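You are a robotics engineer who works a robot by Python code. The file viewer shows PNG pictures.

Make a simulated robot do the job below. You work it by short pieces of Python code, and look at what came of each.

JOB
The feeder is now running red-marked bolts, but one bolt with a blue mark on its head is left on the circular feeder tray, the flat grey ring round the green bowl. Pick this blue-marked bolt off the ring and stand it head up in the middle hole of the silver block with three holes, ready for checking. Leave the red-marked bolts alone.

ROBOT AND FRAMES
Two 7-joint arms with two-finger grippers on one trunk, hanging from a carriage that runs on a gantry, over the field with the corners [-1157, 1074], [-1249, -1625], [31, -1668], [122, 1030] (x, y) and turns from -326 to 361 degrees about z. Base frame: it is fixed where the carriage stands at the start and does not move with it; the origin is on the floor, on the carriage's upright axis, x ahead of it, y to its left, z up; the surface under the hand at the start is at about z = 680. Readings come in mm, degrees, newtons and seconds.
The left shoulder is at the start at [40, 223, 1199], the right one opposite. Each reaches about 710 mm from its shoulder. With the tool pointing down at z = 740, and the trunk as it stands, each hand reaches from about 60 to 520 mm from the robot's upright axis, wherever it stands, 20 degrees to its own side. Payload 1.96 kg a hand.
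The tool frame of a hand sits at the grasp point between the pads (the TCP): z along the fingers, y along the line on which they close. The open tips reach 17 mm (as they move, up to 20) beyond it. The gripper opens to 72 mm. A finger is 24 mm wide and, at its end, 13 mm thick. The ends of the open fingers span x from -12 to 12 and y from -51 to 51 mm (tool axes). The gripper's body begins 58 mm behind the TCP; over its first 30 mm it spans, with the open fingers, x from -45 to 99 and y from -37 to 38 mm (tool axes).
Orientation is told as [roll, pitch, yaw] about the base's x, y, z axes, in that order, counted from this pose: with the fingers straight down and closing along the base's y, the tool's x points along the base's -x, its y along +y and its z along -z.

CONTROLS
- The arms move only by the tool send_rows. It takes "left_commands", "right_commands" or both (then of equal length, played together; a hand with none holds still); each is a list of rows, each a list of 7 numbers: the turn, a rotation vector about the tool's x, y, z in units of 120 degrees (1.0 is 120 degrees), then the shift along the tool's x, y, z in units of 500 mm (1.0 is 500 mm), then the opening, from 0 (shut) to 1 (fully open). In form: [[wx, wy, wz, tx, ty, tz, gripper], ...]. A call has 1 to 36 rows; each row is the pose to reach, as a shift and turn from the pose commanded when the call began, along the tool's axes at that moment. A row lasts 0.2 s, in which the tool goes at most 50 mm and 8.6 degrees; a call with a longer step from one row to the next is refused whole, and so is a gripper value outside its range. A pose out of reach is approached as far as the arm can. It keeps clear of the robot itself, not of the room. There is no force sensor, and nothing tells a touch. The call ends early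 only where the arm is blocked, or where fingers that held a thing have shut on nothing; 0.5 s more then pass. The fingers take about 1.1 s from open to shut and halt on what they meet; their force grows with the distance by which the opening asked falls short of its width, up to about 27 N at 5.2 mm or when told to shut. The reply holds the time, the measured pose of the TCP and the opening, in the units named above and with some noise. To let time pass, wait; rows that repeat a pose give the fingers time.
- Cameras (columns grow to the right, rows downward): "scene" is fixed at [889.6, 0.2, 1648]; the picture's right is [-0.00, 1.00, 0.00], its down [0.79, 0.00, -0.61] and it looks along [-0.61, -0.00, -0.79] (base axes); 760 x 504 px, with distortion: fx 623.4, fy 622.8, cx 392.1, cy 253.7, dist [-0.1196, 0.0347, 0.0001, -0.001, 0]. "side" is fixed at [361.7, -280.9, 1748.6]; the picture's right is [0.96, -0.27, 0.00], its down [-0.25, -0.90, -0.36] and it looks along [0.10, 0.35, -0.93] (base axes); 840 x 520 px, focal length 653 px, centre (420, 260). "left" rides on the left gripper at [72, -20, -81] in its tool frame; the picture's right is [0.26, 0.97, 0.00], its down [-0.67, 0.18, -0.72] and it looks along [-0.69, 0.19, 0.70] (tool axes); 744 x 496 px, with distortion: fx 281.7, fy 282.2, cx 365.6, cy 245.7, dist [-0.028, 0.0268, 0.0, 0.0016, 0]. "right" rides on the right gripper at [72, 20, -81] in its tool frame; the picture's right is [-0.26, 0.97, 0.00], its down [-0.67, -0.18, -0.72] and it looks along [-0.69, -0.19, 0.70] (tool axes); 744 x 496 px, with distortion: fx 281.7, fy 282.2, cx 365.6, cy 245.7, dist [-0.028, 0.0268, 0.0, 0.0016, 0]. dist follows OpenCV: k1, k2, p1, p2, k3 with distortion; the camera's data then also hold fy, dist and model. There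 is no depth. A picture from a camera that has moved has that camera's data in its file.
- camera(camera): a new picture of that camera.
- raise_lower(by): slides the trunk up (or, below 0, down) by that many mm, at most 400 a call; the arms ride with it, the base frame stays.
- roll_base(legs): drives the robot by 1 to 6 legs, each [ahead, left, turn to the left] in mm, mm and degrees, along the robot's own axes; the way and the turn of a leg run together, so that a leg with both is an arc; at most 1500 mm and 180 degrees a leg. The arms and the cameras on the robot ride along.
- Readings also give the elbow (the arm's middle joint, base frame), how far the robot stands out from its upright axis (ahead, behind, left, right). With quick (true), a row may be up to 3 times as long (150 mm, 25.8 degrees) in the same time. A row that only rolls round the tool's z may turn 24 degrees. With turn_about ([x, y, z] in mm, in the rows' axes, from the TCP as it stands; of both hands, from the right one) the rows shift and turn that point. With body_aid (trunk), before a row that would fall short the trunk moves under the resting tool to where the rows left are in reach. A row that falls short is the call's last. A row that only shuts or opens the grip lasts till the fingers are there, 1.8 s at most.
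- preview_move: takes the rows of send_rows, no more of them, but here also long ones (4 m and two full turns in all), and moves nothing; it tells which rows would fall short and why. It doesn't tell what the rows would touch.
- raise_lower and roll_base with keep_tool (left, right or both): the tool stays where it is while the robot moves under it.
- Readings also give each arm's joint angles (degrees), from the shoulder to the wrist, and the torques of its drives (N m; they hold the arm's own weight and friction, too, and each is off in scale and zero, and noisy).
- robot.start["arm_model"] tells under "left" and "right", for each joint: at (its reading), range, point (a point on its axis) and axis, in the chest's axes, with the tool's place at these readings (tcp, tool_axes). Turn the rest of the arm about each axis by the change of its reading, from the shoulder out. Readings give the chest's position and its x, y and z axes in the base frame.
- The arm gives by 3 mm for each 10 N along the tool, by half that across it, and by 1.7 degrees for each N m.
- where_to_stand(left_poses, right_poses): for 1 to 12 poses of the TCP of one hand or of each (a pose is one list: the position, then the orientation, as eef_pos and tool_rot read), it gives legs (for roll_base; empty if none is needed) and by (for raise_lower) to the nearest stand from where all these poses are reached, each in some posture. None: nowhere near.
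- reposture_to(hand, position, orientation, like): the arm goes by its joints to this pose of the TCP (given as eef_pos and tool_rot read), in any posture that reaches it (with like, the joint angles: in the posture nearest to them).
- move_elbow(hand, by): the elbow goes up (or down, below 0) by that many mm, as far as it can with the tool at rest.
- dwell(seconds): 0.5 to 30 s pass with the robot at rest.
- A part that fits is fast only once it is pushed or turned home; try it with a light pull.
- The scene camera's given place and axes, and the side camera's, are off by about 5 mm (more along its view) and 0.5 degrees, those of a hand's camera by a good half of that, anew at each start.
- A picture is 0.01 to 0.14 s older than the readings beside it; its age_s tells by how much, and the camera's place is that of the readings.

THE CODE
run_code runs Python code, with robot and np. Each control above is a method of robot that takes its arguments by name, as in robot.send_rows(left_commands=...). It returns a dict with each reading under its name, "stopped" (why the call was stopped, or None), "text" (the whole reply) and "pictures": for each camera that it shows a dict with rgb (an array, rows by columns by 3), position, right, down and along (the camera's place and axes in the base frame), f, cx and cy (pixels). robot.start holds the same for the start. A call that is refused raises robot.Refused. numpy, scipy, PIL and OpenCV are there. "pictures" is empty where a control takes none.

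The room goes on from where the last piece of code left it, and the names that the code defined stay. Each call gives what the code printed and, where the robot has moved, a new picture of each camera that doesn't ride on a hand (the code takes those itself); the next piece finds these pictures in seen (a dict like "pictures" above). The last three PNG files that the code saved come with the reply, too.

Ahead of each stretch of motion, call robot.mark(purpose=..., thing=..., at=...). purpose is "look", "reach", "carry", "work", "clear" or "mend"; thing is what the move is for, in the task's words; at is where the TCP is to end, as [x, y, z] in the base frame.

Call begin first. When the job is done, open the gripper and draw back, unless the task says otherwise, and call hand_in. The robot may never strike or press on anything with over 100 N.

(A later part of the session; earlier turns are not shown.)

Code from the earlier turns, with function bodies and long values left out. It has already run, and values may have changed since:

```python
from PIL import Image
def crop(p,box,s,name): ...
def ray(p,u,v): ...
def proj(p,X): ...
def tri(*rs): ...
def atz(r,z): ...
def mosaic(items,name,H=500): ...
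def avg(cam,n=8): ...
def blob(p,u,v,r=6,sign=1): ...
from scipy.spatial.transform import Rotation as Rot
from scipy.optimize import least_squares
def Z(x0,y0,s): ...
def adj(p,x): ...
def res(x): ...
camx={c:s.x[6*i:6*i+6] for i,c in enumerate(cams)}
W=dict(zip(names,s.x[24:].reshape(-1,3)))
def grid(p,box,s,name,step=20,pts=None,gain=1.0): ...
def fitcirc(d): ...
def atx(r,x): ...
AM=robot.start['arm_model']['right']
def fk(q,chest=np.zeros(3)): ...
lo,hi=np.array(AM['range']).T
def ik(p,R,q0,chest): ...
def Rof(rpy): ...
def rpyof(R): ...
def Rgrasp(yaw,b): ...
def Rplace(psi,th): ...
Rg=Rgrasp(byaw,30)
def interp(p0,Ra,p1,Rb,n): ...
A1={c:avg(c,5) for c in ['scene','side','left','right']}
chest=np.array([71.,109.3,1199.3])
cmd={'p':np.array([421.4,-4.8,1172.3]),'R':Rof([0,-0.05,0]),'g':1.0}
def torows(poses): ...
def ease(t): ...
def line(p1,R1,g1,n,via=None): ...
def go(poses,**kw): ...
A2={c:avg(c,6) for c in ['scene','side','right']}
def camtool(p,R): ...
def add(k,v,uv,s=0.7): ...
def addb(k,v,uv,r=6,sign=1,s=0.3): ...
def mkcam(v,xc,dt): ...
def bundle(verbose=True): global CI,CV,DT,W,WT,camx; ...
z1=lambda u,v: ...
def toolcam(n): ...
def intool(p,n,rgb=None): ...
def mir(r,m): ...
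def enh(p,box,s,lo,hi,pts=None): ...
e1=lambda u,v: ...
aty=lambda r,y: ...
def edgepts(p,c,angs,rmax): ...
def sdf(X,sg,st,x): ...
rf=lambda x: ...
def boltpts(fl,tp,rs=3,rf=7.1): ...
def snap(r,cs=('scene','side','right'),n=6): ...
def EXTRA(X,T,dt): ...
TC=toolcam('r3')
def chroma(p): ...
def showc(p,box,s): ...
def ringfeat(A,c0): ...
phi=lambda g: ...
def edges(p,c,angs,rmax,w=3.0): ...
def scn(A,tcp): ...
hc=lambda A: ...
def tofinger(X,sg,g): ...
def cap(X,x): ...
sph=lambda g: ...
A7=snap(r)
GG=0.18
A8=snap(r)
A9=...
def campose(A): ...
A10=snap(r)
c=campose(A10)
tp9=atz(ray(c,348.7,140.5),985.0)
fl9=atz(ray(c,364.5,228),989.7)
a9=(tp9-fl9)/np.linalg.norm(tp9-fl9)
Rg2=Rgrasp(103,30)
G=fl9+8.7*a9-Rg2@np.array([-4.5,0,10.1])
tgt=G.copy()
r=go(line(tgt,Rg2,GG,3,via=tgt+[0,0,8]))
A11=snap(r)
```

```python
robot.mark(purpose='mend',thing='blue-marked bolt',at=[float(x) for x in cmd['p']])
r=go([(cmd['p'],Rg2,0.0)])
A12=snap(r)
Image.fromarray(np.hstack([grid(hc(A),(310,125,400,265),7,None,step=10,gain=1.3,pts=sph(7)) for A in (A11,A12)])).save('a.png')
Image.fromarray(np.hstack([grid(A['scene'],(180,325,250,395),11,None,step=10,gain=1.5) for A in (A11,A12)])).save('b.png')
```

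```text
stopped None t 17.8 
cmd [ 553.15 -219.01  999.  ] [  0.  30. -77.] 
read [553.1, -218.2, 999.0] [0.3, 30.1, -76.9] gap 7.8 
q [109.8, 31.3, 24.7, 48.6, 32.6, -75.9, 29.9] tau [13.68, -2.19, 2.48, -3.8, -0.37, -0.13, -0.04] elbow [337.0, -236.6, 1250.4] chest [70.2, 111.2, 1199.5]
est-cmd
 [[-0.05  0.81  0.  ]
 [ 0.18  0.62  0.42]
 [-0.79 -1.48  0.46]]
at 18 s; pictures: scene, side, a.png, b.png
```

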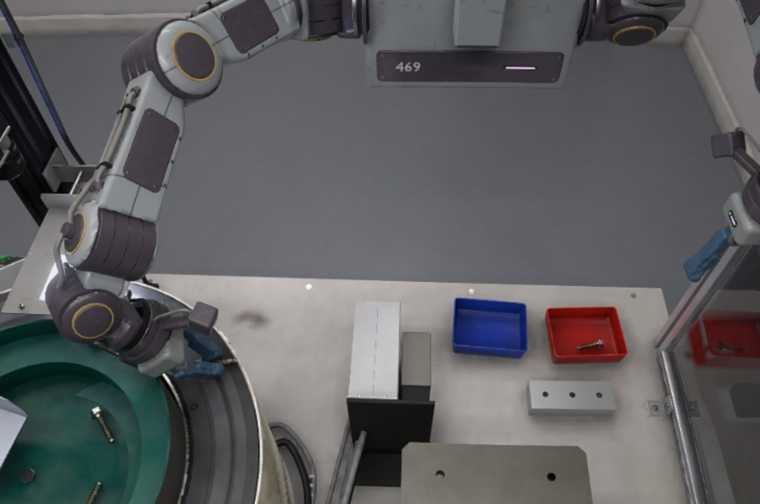

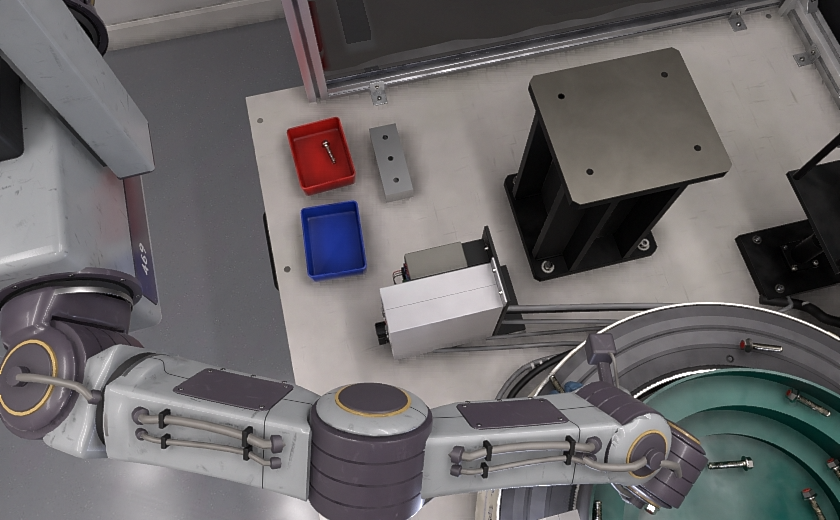

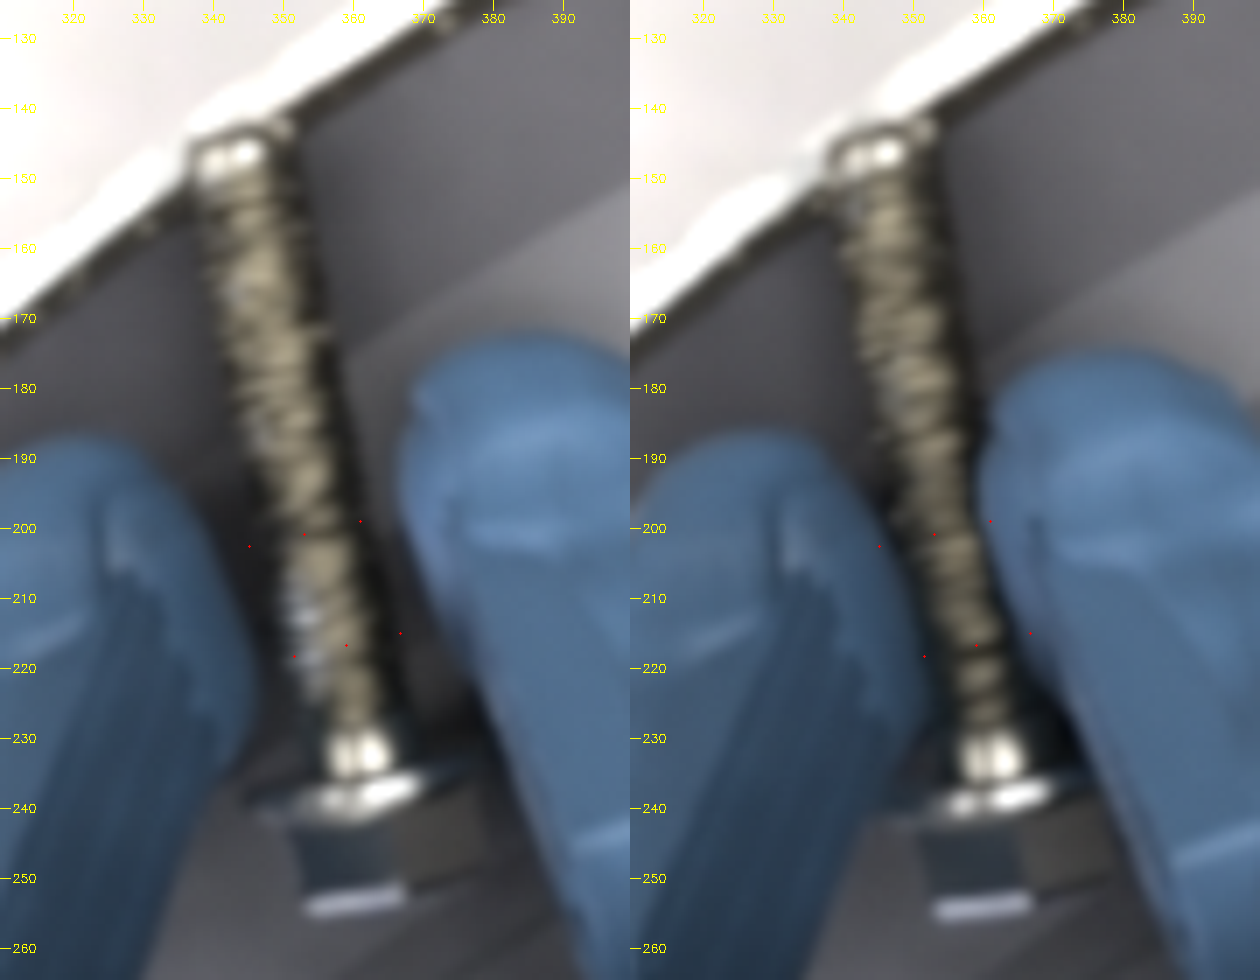

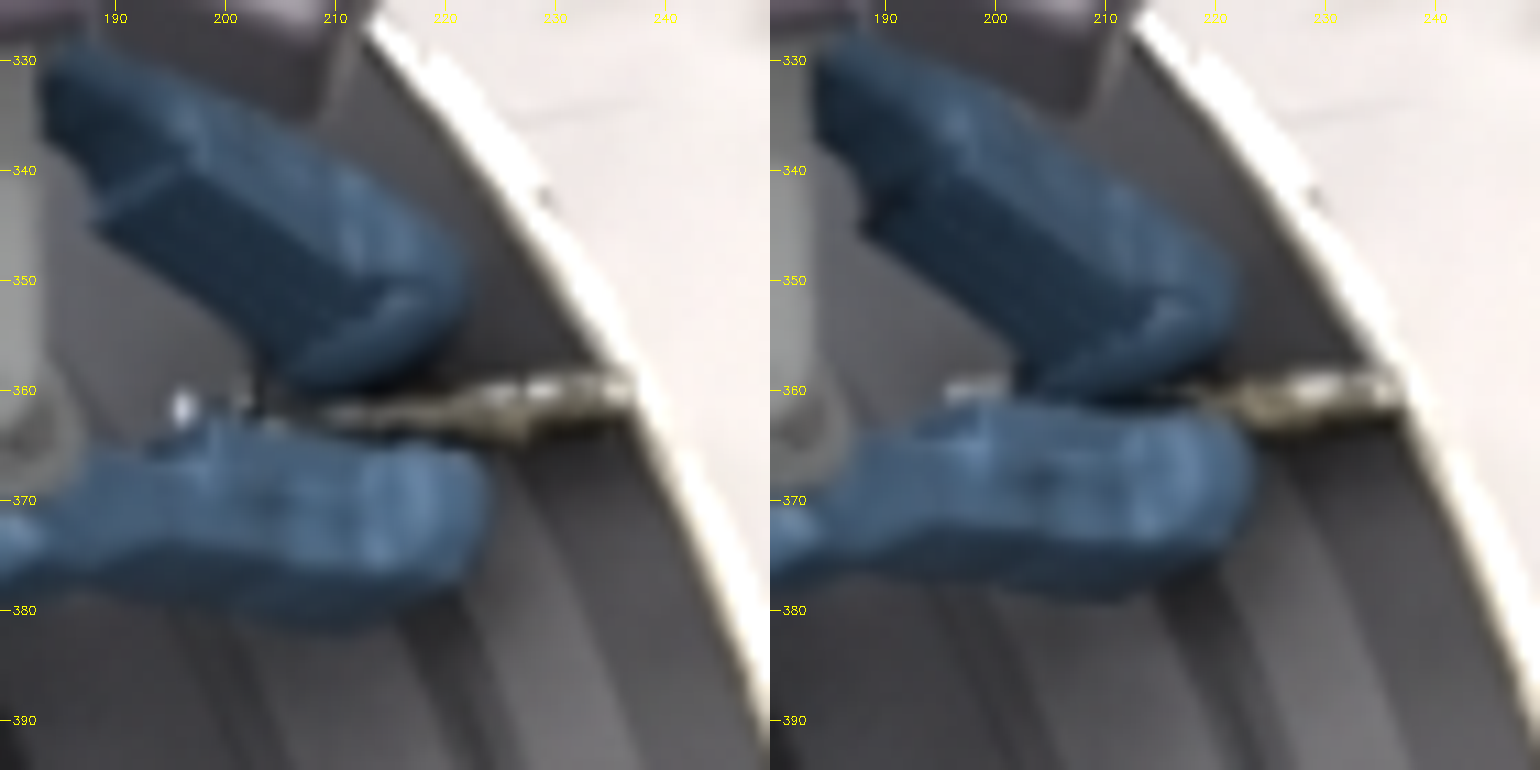

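```python
robot.mark(purpose='carry',thing='blue-marked bolt',at=[469,283,735])
r=go(line(cmd['p']+[0,0,13],Rg2,0.0,5))
A13=snap(r)
Image.fromarray(np.hstack([grid(hc(A),(310,125,400,265),7,None,step=10,gain=1.3,pts=sph(7)) for A in (A12,A13)])).save('a.png')
Image.fromarray(np.hstack([grid(A['scene'],(180,325,250,395),11,None,step=10,gain=1.5) for A in (A12,A13)])).save('b.png')
```

```text
stopped None t 19.3 
cmd [ 553.15 -219.01 1012.  ] [  0.  30. -77.] 
read [554.5, -218.4, 1011.7] [0.3, 30.1, -76.9] gap 7.8 
q [111.4, 30.9, 23.8, 48.6, 33.0, -77.3, 30.0] tau [14.72, -2.58, 2.36, -4.29, -0.41, -0.44, -0.03] elbow [335.2, -236.6, 1259.0] chest [70.2, 111.3, 1199.5]
est-cmd
 [[ 1.35  0.61 -0.3 ]
 [ 1.28 -0.08  1.12]
 [-0.09 -1.46 -0.54]]
at 19 s; pictures: scene, side, a.png, b.png
```

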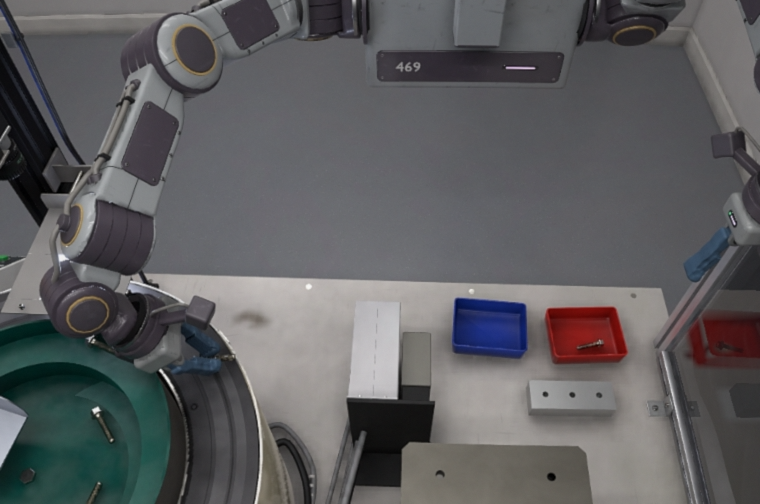

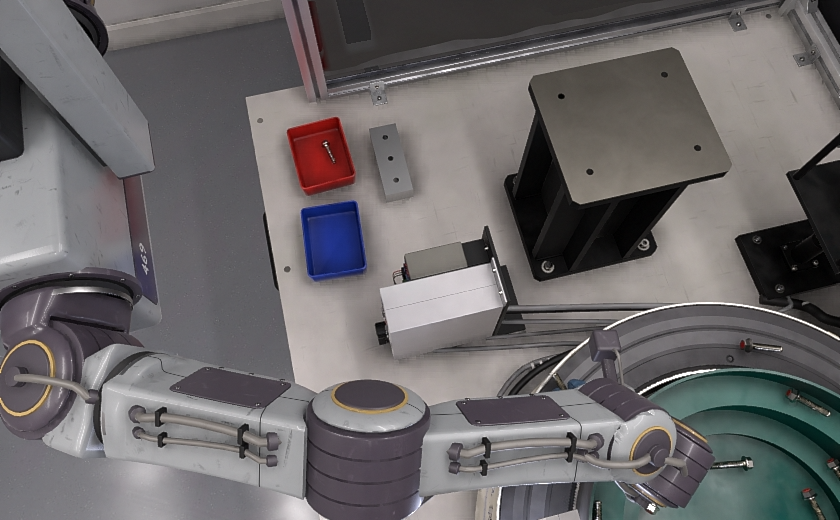

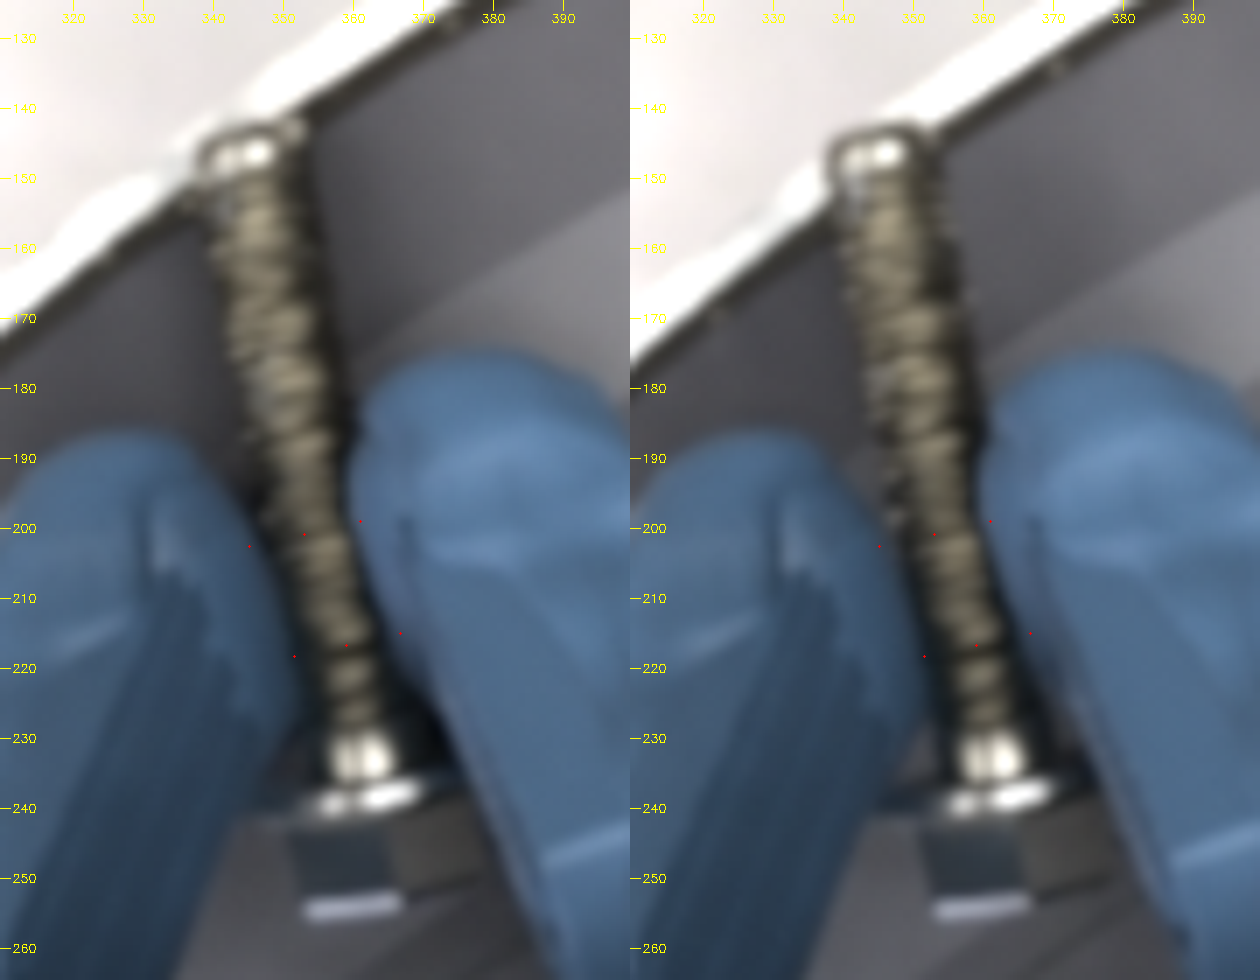

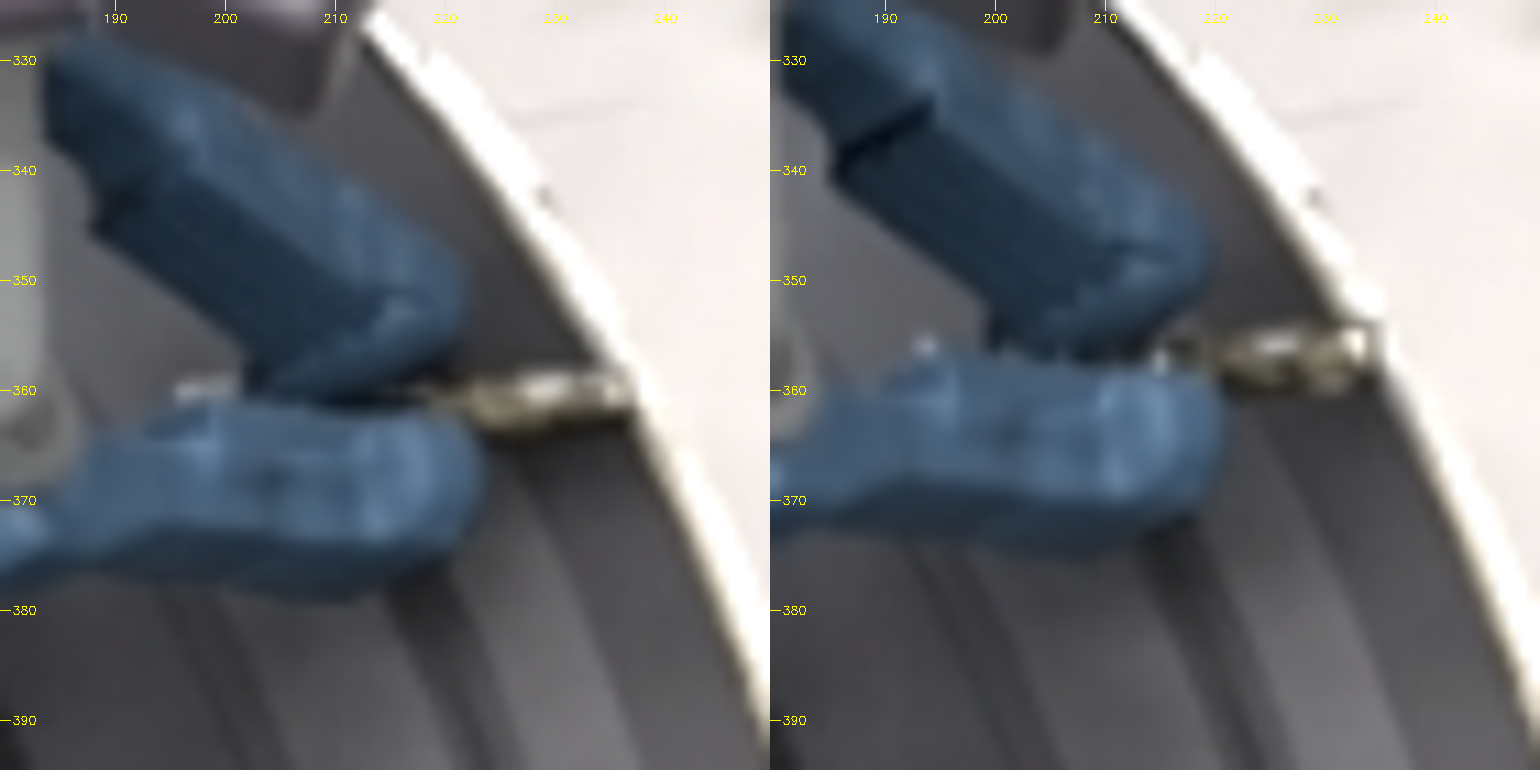

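```python
c=campose(A12); t12=A12['est'].mean(0); R12=A12['R']
tipT=R12.T@(atz(ray(c,344.2,142.7),985.0)-t12); flT=R12.T@(atz(ray(c,360.3,238.5),989.7)-t12)
axT=(tipT-flT)/np.linalg.norm(tipT-flT); print(tipT,flT,axT,np.linalg.norm(tipT-flT),np.degrees(np.arccos(axT[2])))
def Rup(psi,axT):
    R=Rplace(psi,np.degrees(np.arccos(axT[2]))); a=R@axT; w=np.cross(a,[0,0,-1.])
    return Rot.from_rotvec(w).as_matrix()@R
Rp=Rup(82,axT); print(rpyof(Rp),Rp@axT)
H=W['h2']; over=H+[0,0,215]-Rp@tipT; print(over)
poses=line(over,Rp,0.0,26,via=[520,-60,1110])
q=np.array(r['right_joint angles'])
for i,(pp,RR,g) in enumerate(poses):
    q,e=ik(pp,RR,q,chest); pts=fk(q,chest)[2]
    if i%3==1: print(i,pp.round(),np.round(q),round(e,1),'cam',(pp+RR@[85,22,-90]).round(),'j5',pts[4].round(),'j6',pts[5].round())
pp=H+[0,0,-15]-Rp@tipT
for dz in (-120,-150,-180):
    qq,e=ik(pp,Rp,q,chest+[0,0,dz]); print(dz,pp,qq.round(),e,fk(qq,chest+[0,0,dz])[2][3:6].round().tolist(),'cam',pp+Rp@[81,22,-90])
print(robot.preview_move(right_commands=[[float(x) for x in row] for row in torows(poses)])['text'])
```

```text
[21.5   0.71 28.99] [-11.86  -1.41   4.21] [0.8  0.05 0.6 ] 41.616802092217135 53.448532651368716
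[ -4.89 -53.29  85.92] [-0.  0. -1.]
[466.5  285.3  960.19]
1 [ 550. -204. 1021.] [117.  33.  25.  58.  33. -71.  26.] 0.0 cam [ 551. -170. 1142.] j5 [ 520. -259. 1218.] j6 [ 564. -286. 1172.]
4 [ 543. -169. 1035.] [125.  36.  27.  73.  30. -59.  19.] 0.0 cam [ 514. -139. 1154.] j5 [ 498. -236. 1236.] j6 [ 546. -251. 1188.]
7 [ 534. -121. 1047.] [131.  38.  29.  87.  25. -47.  10.] 0.0 cam [ 471. -103. 1154.] j5 [ 473. -206. 1247.] j6 [ 522. -204. 1198.]
10 [ 523.  -60. 1051.] [133.  37.  32.  99.  18. -34.  -1.] 0.0 cam [ 432.  -66. 1138.] j5 [ 450. -168. 1244.] j6 [ 497. -150. 1196.]
13 [ 511.   11. 1045.] [131.  32.  35. 106.  10. -21. -14.] 0.0 cam [ 406.  -26. 1104.] j5 [ 436. -122. 1229.] j6 [ 474.  -89. 1181.]
16 [ 498.   88. 1029.] [125.  22.  38. 107.   2. -10. -30.] 0.0 cam [ 397.   20. 1060.] j5 [ 431.  -68. 1201.] j6 [ 458.  -24. 1155.]
19 [ 485.  165. 1007.] [118.  10.  40. 102.  -4.  -2. -45.] 0.0 cam [ 403.   71. 1014.] j5 [ 431.   -8. 1167.] j6 [ 448.   41. 1122.]
22 [475. 234. 982.] [111.  -2.  41.  92.  -9.   0. -58.] 0.0 cam [416. 123. 973.] j5 [ 431.   49. 1132.] j6 [ 443.  102. 1089.]
25 [466. 285. 960.] [105. -12.  39.  80. -12.  -1. -66.] 0.0 cam [428. 167. 945.] j5 [ 431.   93. 1104.] j6 [ 442.  149. 1063.]
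-120 [466.5  285.3  730.19] [ 82. -17.  32.  60. -17.  -3. -74.] 0.0021321719201275683 [[351.0, -25.0, 1023.0], [429.0, 94.0, 873.0], [442.0, 149.0, 833.0]] cam [428.54 168.9  717.73]
-150 [466.5  285.3  730.19] [ 89. -15.  34.  67. -16.  -1. -72.] 0.0012547085975594295 [[358.0, -29.0, 1022.0], [431.0, 94.0, 874.0], [442.0, 149.0, 833.0]] cam [428.54 168.9  717.73]
-180 [466.5  285.3  730.19] [ 95. -14.  36.  73. -15.  -0. -70.] 0.0006692521910383043 [[361.0, -33.0, 1020.0], [432.0, 94.0, 874.0], [442.0, 149.0, 833.0]] cam [428.54 168.9  717.73]
every row is in reach
at 19 s; pictures: scene, side
```

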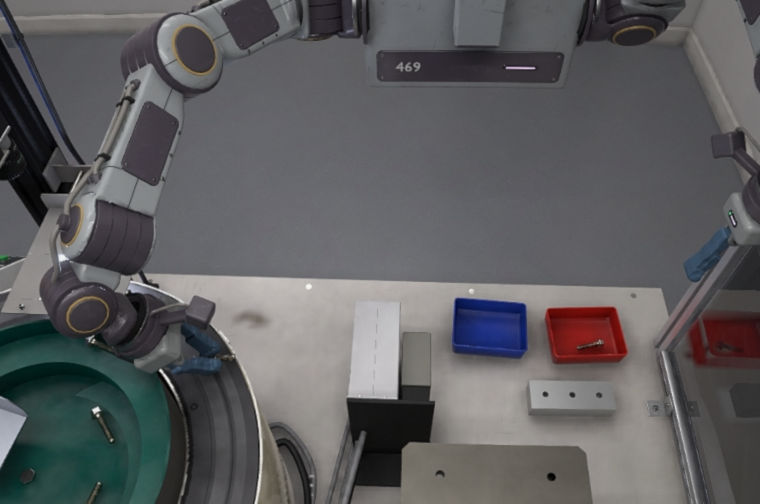

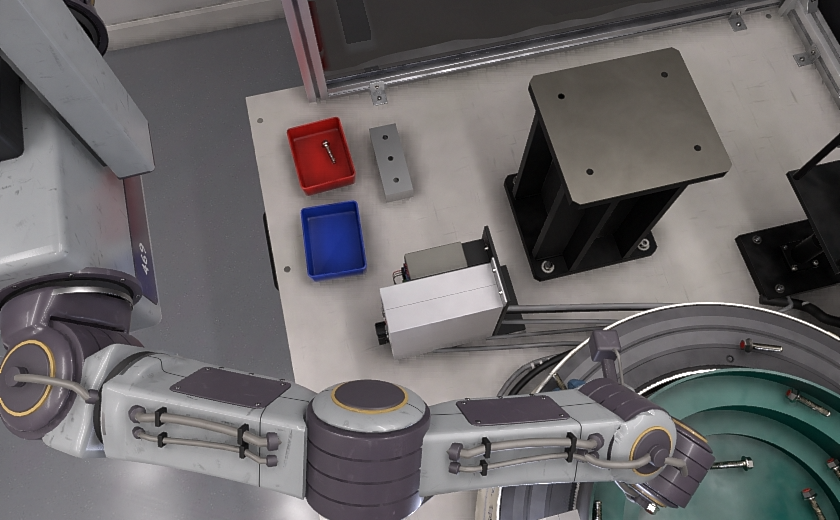

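```python
def frames(q,ch):
    R=np.eye(3);t=np.zeros(3);out=[]
    for i in range(7):
        p=np.array(AM['point'][i]);a=np.array(AM['axis'][i])
        out.append((R@p+t+ch,R@a))
        Ri=Rot.from_rotvec(a*np.radians(q[i]-AM['at'][i])).as_matrix(); t=R@(p-Ri@p)+t;R=R@Ri
    return out
def circ(c,a,r,n=90):
    u=np.cross(a,[0.3,0.2,0.9]);u/=np.linalg.norm(u);v=np.cross(a,u);t=np.linspace(0,6.283,n)
    return c+r*(np.outer(np.cos(t),u)+np.outer(np.sin(t),v))
def armpts(q):
    F=frames(q,chest); (p5,a5),(p6,a6)=F[4],F[5]
    return [(circ(p5+a5*h,a5,30),col) for h,col in ((-30,(255,0,0)),(0,(0,255,0)),(30,(0,200,255)),(50,(255,255,0)))]+[(circ(p6+a6*h,a6,30),(255,0,255)) for h in (-30,30)]
grid({**CV['side'],'rgb':A1['side']['rgb']},(180,0,480,250),4,'a.png',pts=armpts(AM['at']))
grid({**CV['scene'],'rgb':A2['scene']['rgb']},(20,130,260,360),4,'b.png',pts=armpts(A2['r']['right_joint angles']),gain=1.3)
grid(A1['right'],(290,0,450,170),6,'c.png');
```

```text
at 19 s; pictures: a.png, b.png, c.png
```

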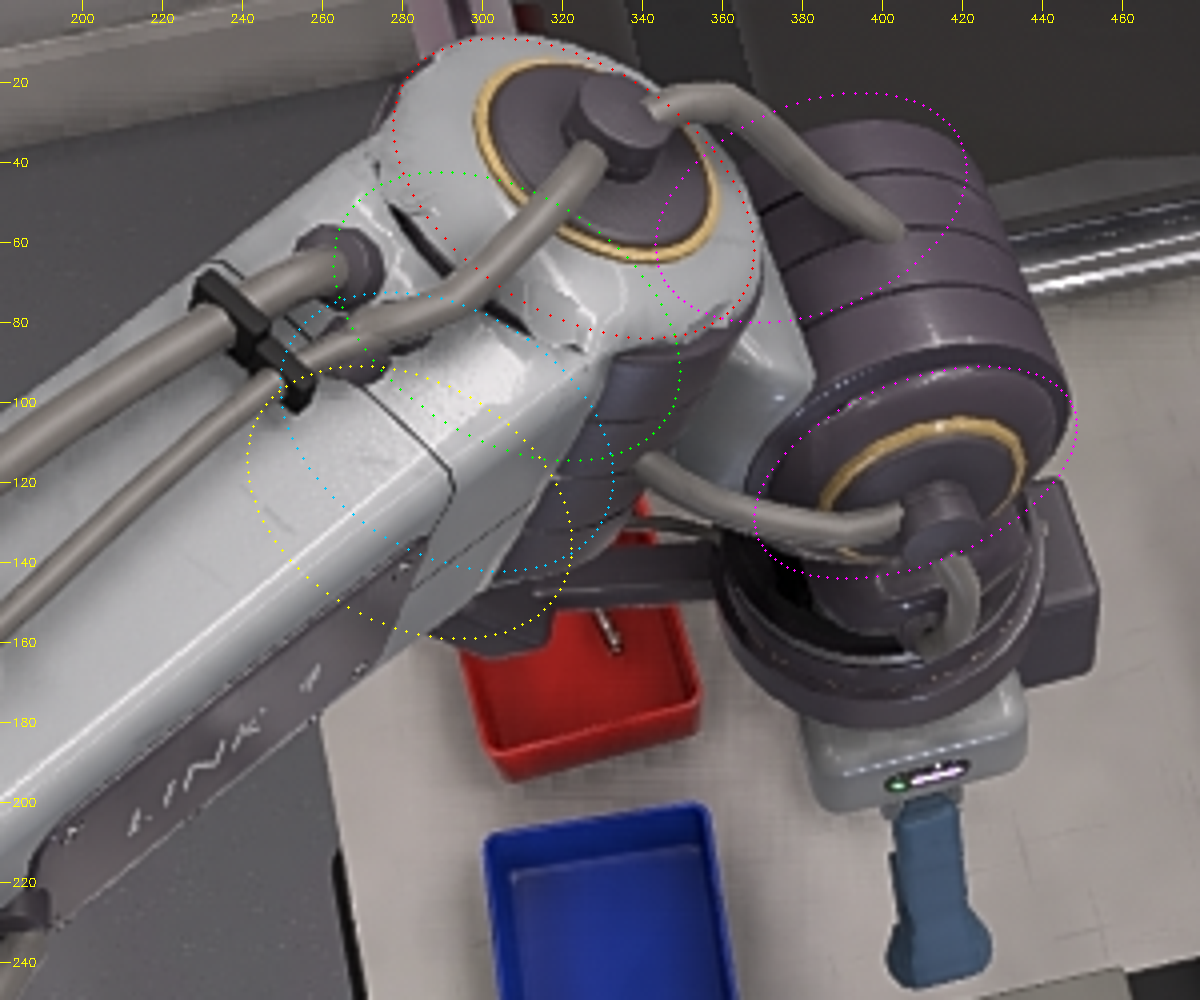

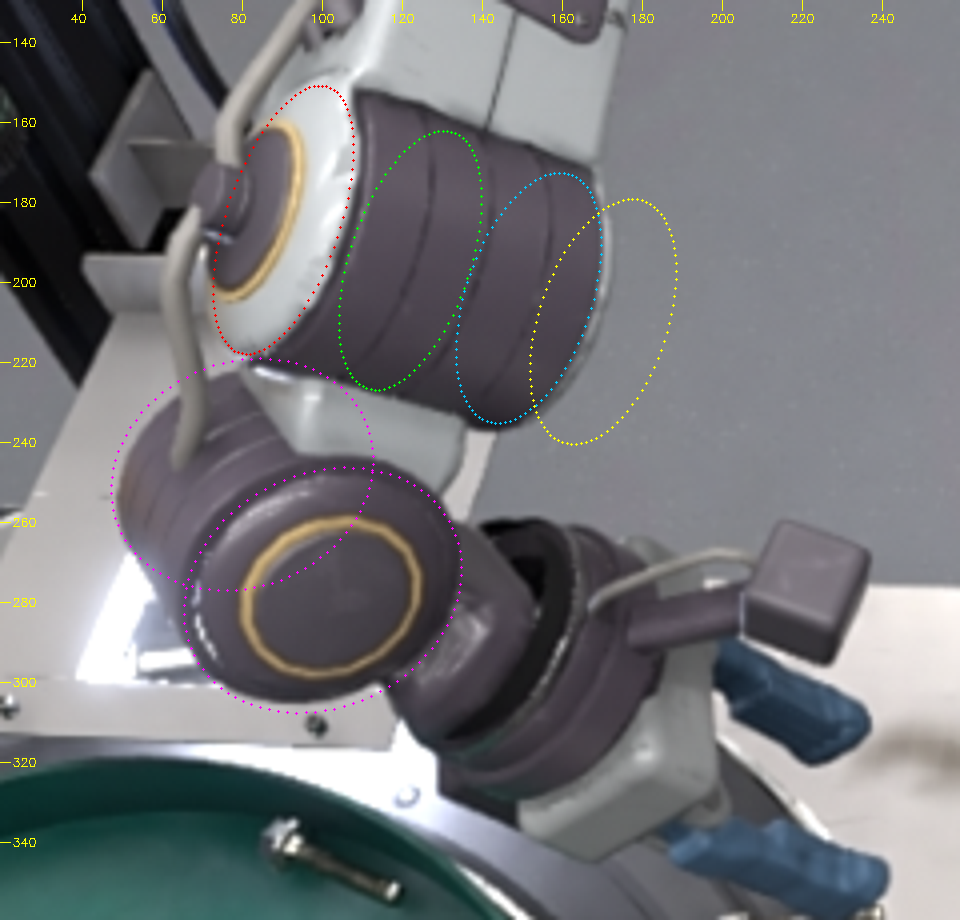

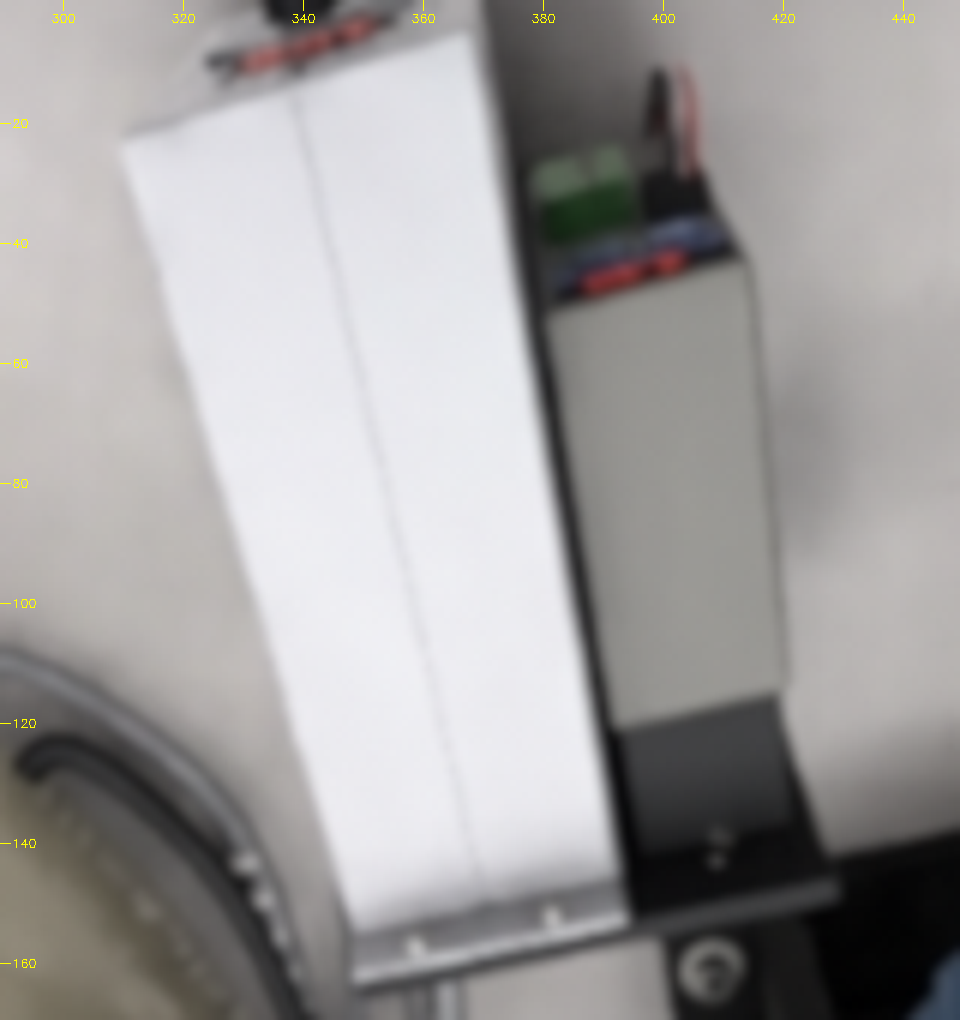

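```python
# bin rim corners (z=715 guess, checked by two cameras)
sc={**CV['scene'],'rgb':A2['scene']['rgb']}; si={**CV['side'],'rgb':A2['side']['rgb']}
Image.fromarray(np.hstack([grid(sc,(440,285,540,375),8,None,10),grid(si,(290,195,380,285),8,None,10)])).save('a.png')
def boxd(X,lo_,hi_):
    d=np.maximum(np.array(lo_)-X,X-np.array(hi_)); return (np.linalg.norm(np.maximum(d,0),axis=1)+np.minimum(d.max(1),0)).min()
def cloud(q,ch):
    F=frames(q,ch);(p4,a4),(p5,a5),(p6,a6)=F[3:6]
    X=[circ(p5+a5*h,a5,rr,36) for h,rr in ((-30,30),(0,30),(15,30),(32,30),(40,22),(40,12),(40,1))]+[circ(p6+a6*h,a6,30,24) for h in (-33,0,33)]
    for t in np.linspace(0,1,25):
        for l in np.linspace(-25,25,7): X.append([p5+(p4-p5)*t+a5*32+a4*l])
    return np.vstack(X)
Rc_=np.c_[TC['right'],TC['down'],TC['along']]
g_=np.linspace(-1,1,7); cube=np.array([[a*14,b*13,c*12-12] for a in g_ for b in g_ for c in g_])@Rc_.T+np.array([72,20,-81.])
print(cube.max(0),cube.min(0))
def ikq2(p,R,q0,ch,j2):
    def r(q):
        pp,RR,_=fk(q,ch); return np.r_[pp-p,200*Rot.from_matrix(RR@R.T).as_rotvec(),0.3*(q[1]-j2)]
    s=least_squares(r,q0,bounds=(lo,hi)); return s.x,np.linalg.norm(s.fun[:6])
for psi in (60,66,72,78,84):
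    R=Rup(psi,axT); pp=H+[0,0,-13]-R@tipT; cb=cube@R.T+pp
    print('psi',psi,'cam-bin',round(boxd(cb,[280,95,680],[392,228,716]),1),'camlow',cb[:,2].min().round(1))
    for dch in ([0,0,-110],[0,0,-160],[0,30,-130]):
        o=[]
        for j2 in (-12,-16,-20):
            qq,e=ikq2(pp,R,np.array([89,-15,34,67,-16,-1,-72.]),chest+dch,j2); X=cloud(qq,chest+dch)
            o.append((j2,round(e,1),round(boxd(X,[432,12,680],[552,57,854]),1),round(boxd(X,[380,-60,680],[552,13,862]),1)))
        print('   ',dch,[tuple(map(float,x)) for x in o])
```

```text
[101.06  40.51 -71.65] [  59.54    4.11 -107.06]
psi 60 cam-bin -11.3 camlow 703.1
    [0, 0, -110] [(-12.0, 0.0, 37.3, 69.1), (-16.0, 0.0, 43.0, 71.1), (-20.0, 0.0, 49.9, 73.3)]
    [0, 0, -160] [(-12.0, 0.0, 43.7, 63.2), (-16.0, 0.0, 50.7, 67.6), (-20.0, 0.0, 57.7, 71.7)]
    [0, 30, -130] [(-12.0, 0.0, 45.5, 71.6), (-16.0, 0.0, 52.1, 74.9), (-20.0, 0.0, 58.9, 78.0)]
psi 66 cam-bin -9.0 camlow 703.1
    [0, 0, -110] [(-12.0, 0.0, 26.5, 60.3), (-16.0, 0.0, 32.7, 60.9), (-20.0, 0.0, 40.0, 62.1)]
    [0, 0, -160] [(-12.0, 0.0, 34.0, 54.5), (-16.0, 0.0, 40.7, 57.7), (-20.0, 0.0, 43.7, 60.7)]
    [0, 30, -130] [(-12.0, 0.0, 35.9, 61.9), (-16.0, 0.0, 41.7, 64.2), (-20.0, 0.0, 43.1, 66.4)]
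psi 72 cam-bin -3.8 camlow 703.1
    [0, 0, -110] [(-12.0, 0.0, 19.4, 52.2), (-16.0, 0.0, 25.6, 52.1), (-20.0, 0.0, 29.0, 52.5)]
    [0, 0, -160] [(-12.0, 0.0, 26.4, 46.7), (-16.0, 0.0, 28.6, 49.2), (-20.0, 0.0, 29.7, 51.7)]
    [0, 30, -130] [(-12.0, 0.0, 27.8, 53.8), (-16.0, 0.0, 28.3, 55.6), (-20.0, 0.0, 30.0, 57.1)]
psi 78 cam-bin 9.0 camlow 703.1
    [0, 0, -110] [(-12.0, 0.0, 14.5, 46.3), (-16.0, 0.0, 18.3, 45.2), (-20.0, 0.0, 17.8, 45.3)]
    [0, 0, -160] [(-12.0, 0.0, 17.4, 40.8), (-16.0, 0.0, 17.9, 42.8), (-20.0, 0.0, 18.2, 44.7)]
    [0, 30, -130] [(-12.0, 0.0, 17.2, 47.9), (-16.0, 0.0, 19.0, 49.0), (-20.0, 0.0, 17.3, 49.7)]
psi 84 cam-bin 22.5 camlow 703.1
    [0, 0, -110] [(-12.0, 0.0, 10.6, 42.8), (-16.0, 0.0, 11.1, 40.5), (-20.0, 0.0, 9.7, 39.3)]
    [0, 0, -160] [(-12.0, 0.0, 11.5, 36.7), (-16.0, 0.0, 9.8, 37.5), (-20.0, 0.0, 8.1, 38.3)]
    [0, 30, -130] [(-12.0, 0.0, 11.5, 43.2), (-16.0, 0.0, 9.0, 43.3), (-20.0, 0.0, 9.0, 43.9)]
at 19 s; pictures: a.png
```

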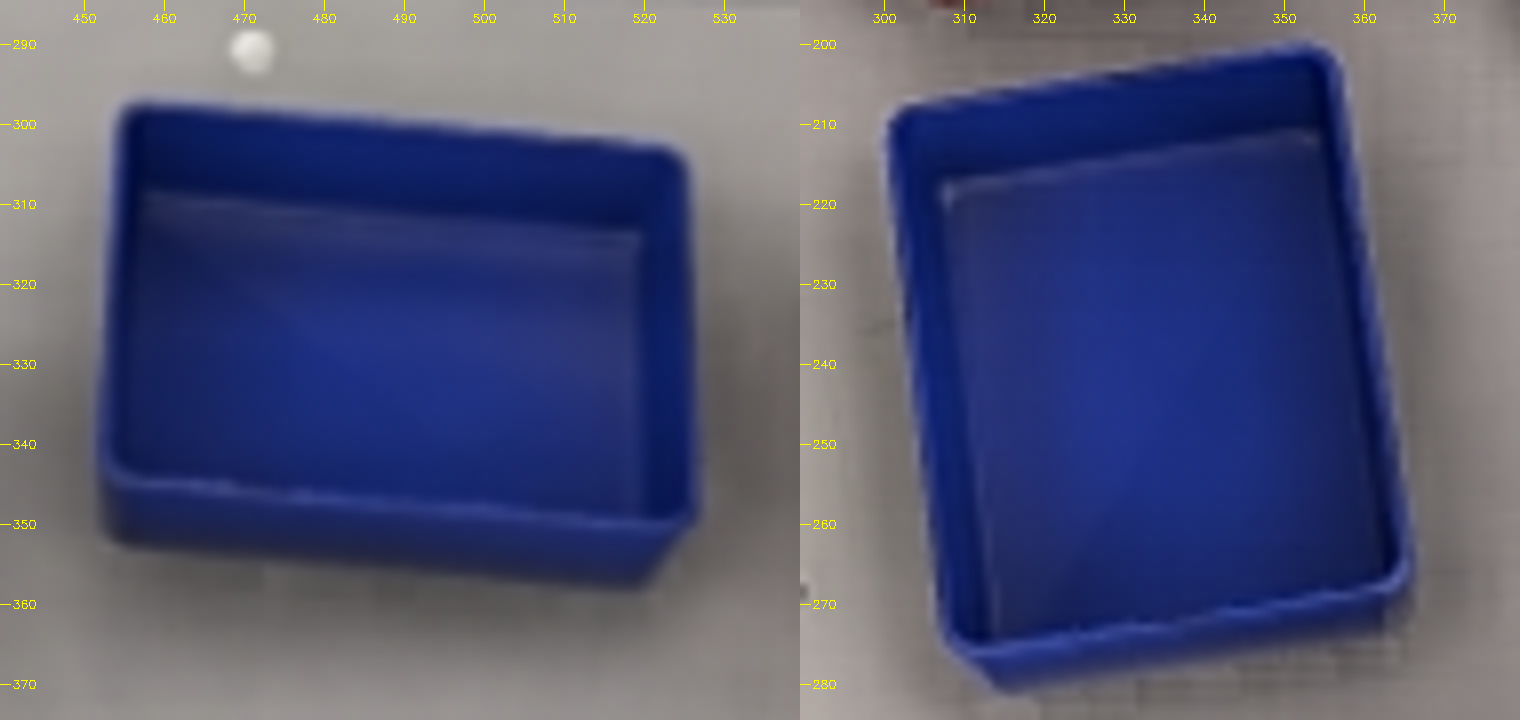

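```python
print(tri(ray(sc,525.7,349.5),ray(si,355.7,200.7)),tri(ray(sc,452.8,343.5),ray(si,365,267.5)))
Rp=Rup(78,axT); over=H+[0,0,205]-Rp@tipT
poses=line(over,Rp,0.0,26,via=[520,-80,1115])
pv=robot.preview_move(right_commands=[[float(x) for x in row] for row in torows(poses)])['text']; print(pv)
if 'every row' in pv:
    robot.mark(purpose='carry',thing='blue-marked bolt',at=[float(x) for x in H+[0,0,-13]-Rp@tipT])
    r=go(poses)
    A14=snap(r,('scene','side','right','left'))
    crop(A14['right'],(0,0,744,496),1.6,'a.png'); crop(A14['left'],(0,0,744,496),1.6,'b.png')
    Image.fromarray(np.hstack([grid(hc(A),(310,125,400,265),7,None,step=10,gain=1.3,pts=sph(7)) for A in (A13,A14)])).save('c.png')
```

```text
(array([388.94, 226.59, 718.15]), [np.float64(0.59), np.float64(0.59)]) (array([374.62, 103.31, 715.27]), [np.float64(0.49), np.float64(0.49)])
every row is in reach
stopped None t 25.1 
cmd [465.79 285.5  950.19] [ -4.89 -53.29  81.92] 
read [466.8, 286.3, 947.8] [-4.9, -53.4, 81.9] gap 7.8 
q [104.1, -13.5, 38.4, 81.4, -11.4, 4.7, -63.5] tau [11.84, 1.46, 4.76, -3.03, -1.36, 0.43, 0.02] elbow [358.8, -33.8, 1235.6] chest [71.0, 110.6, 1198.4]
est-cmd
 [[ 1.01  0.8  -2.39]
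 [ 2.97  0.9  -1.19]
 [-0.4  -0.17 -0.94]]
at 25 s; pictures: scene, side, a.png, b.png, c.png
```

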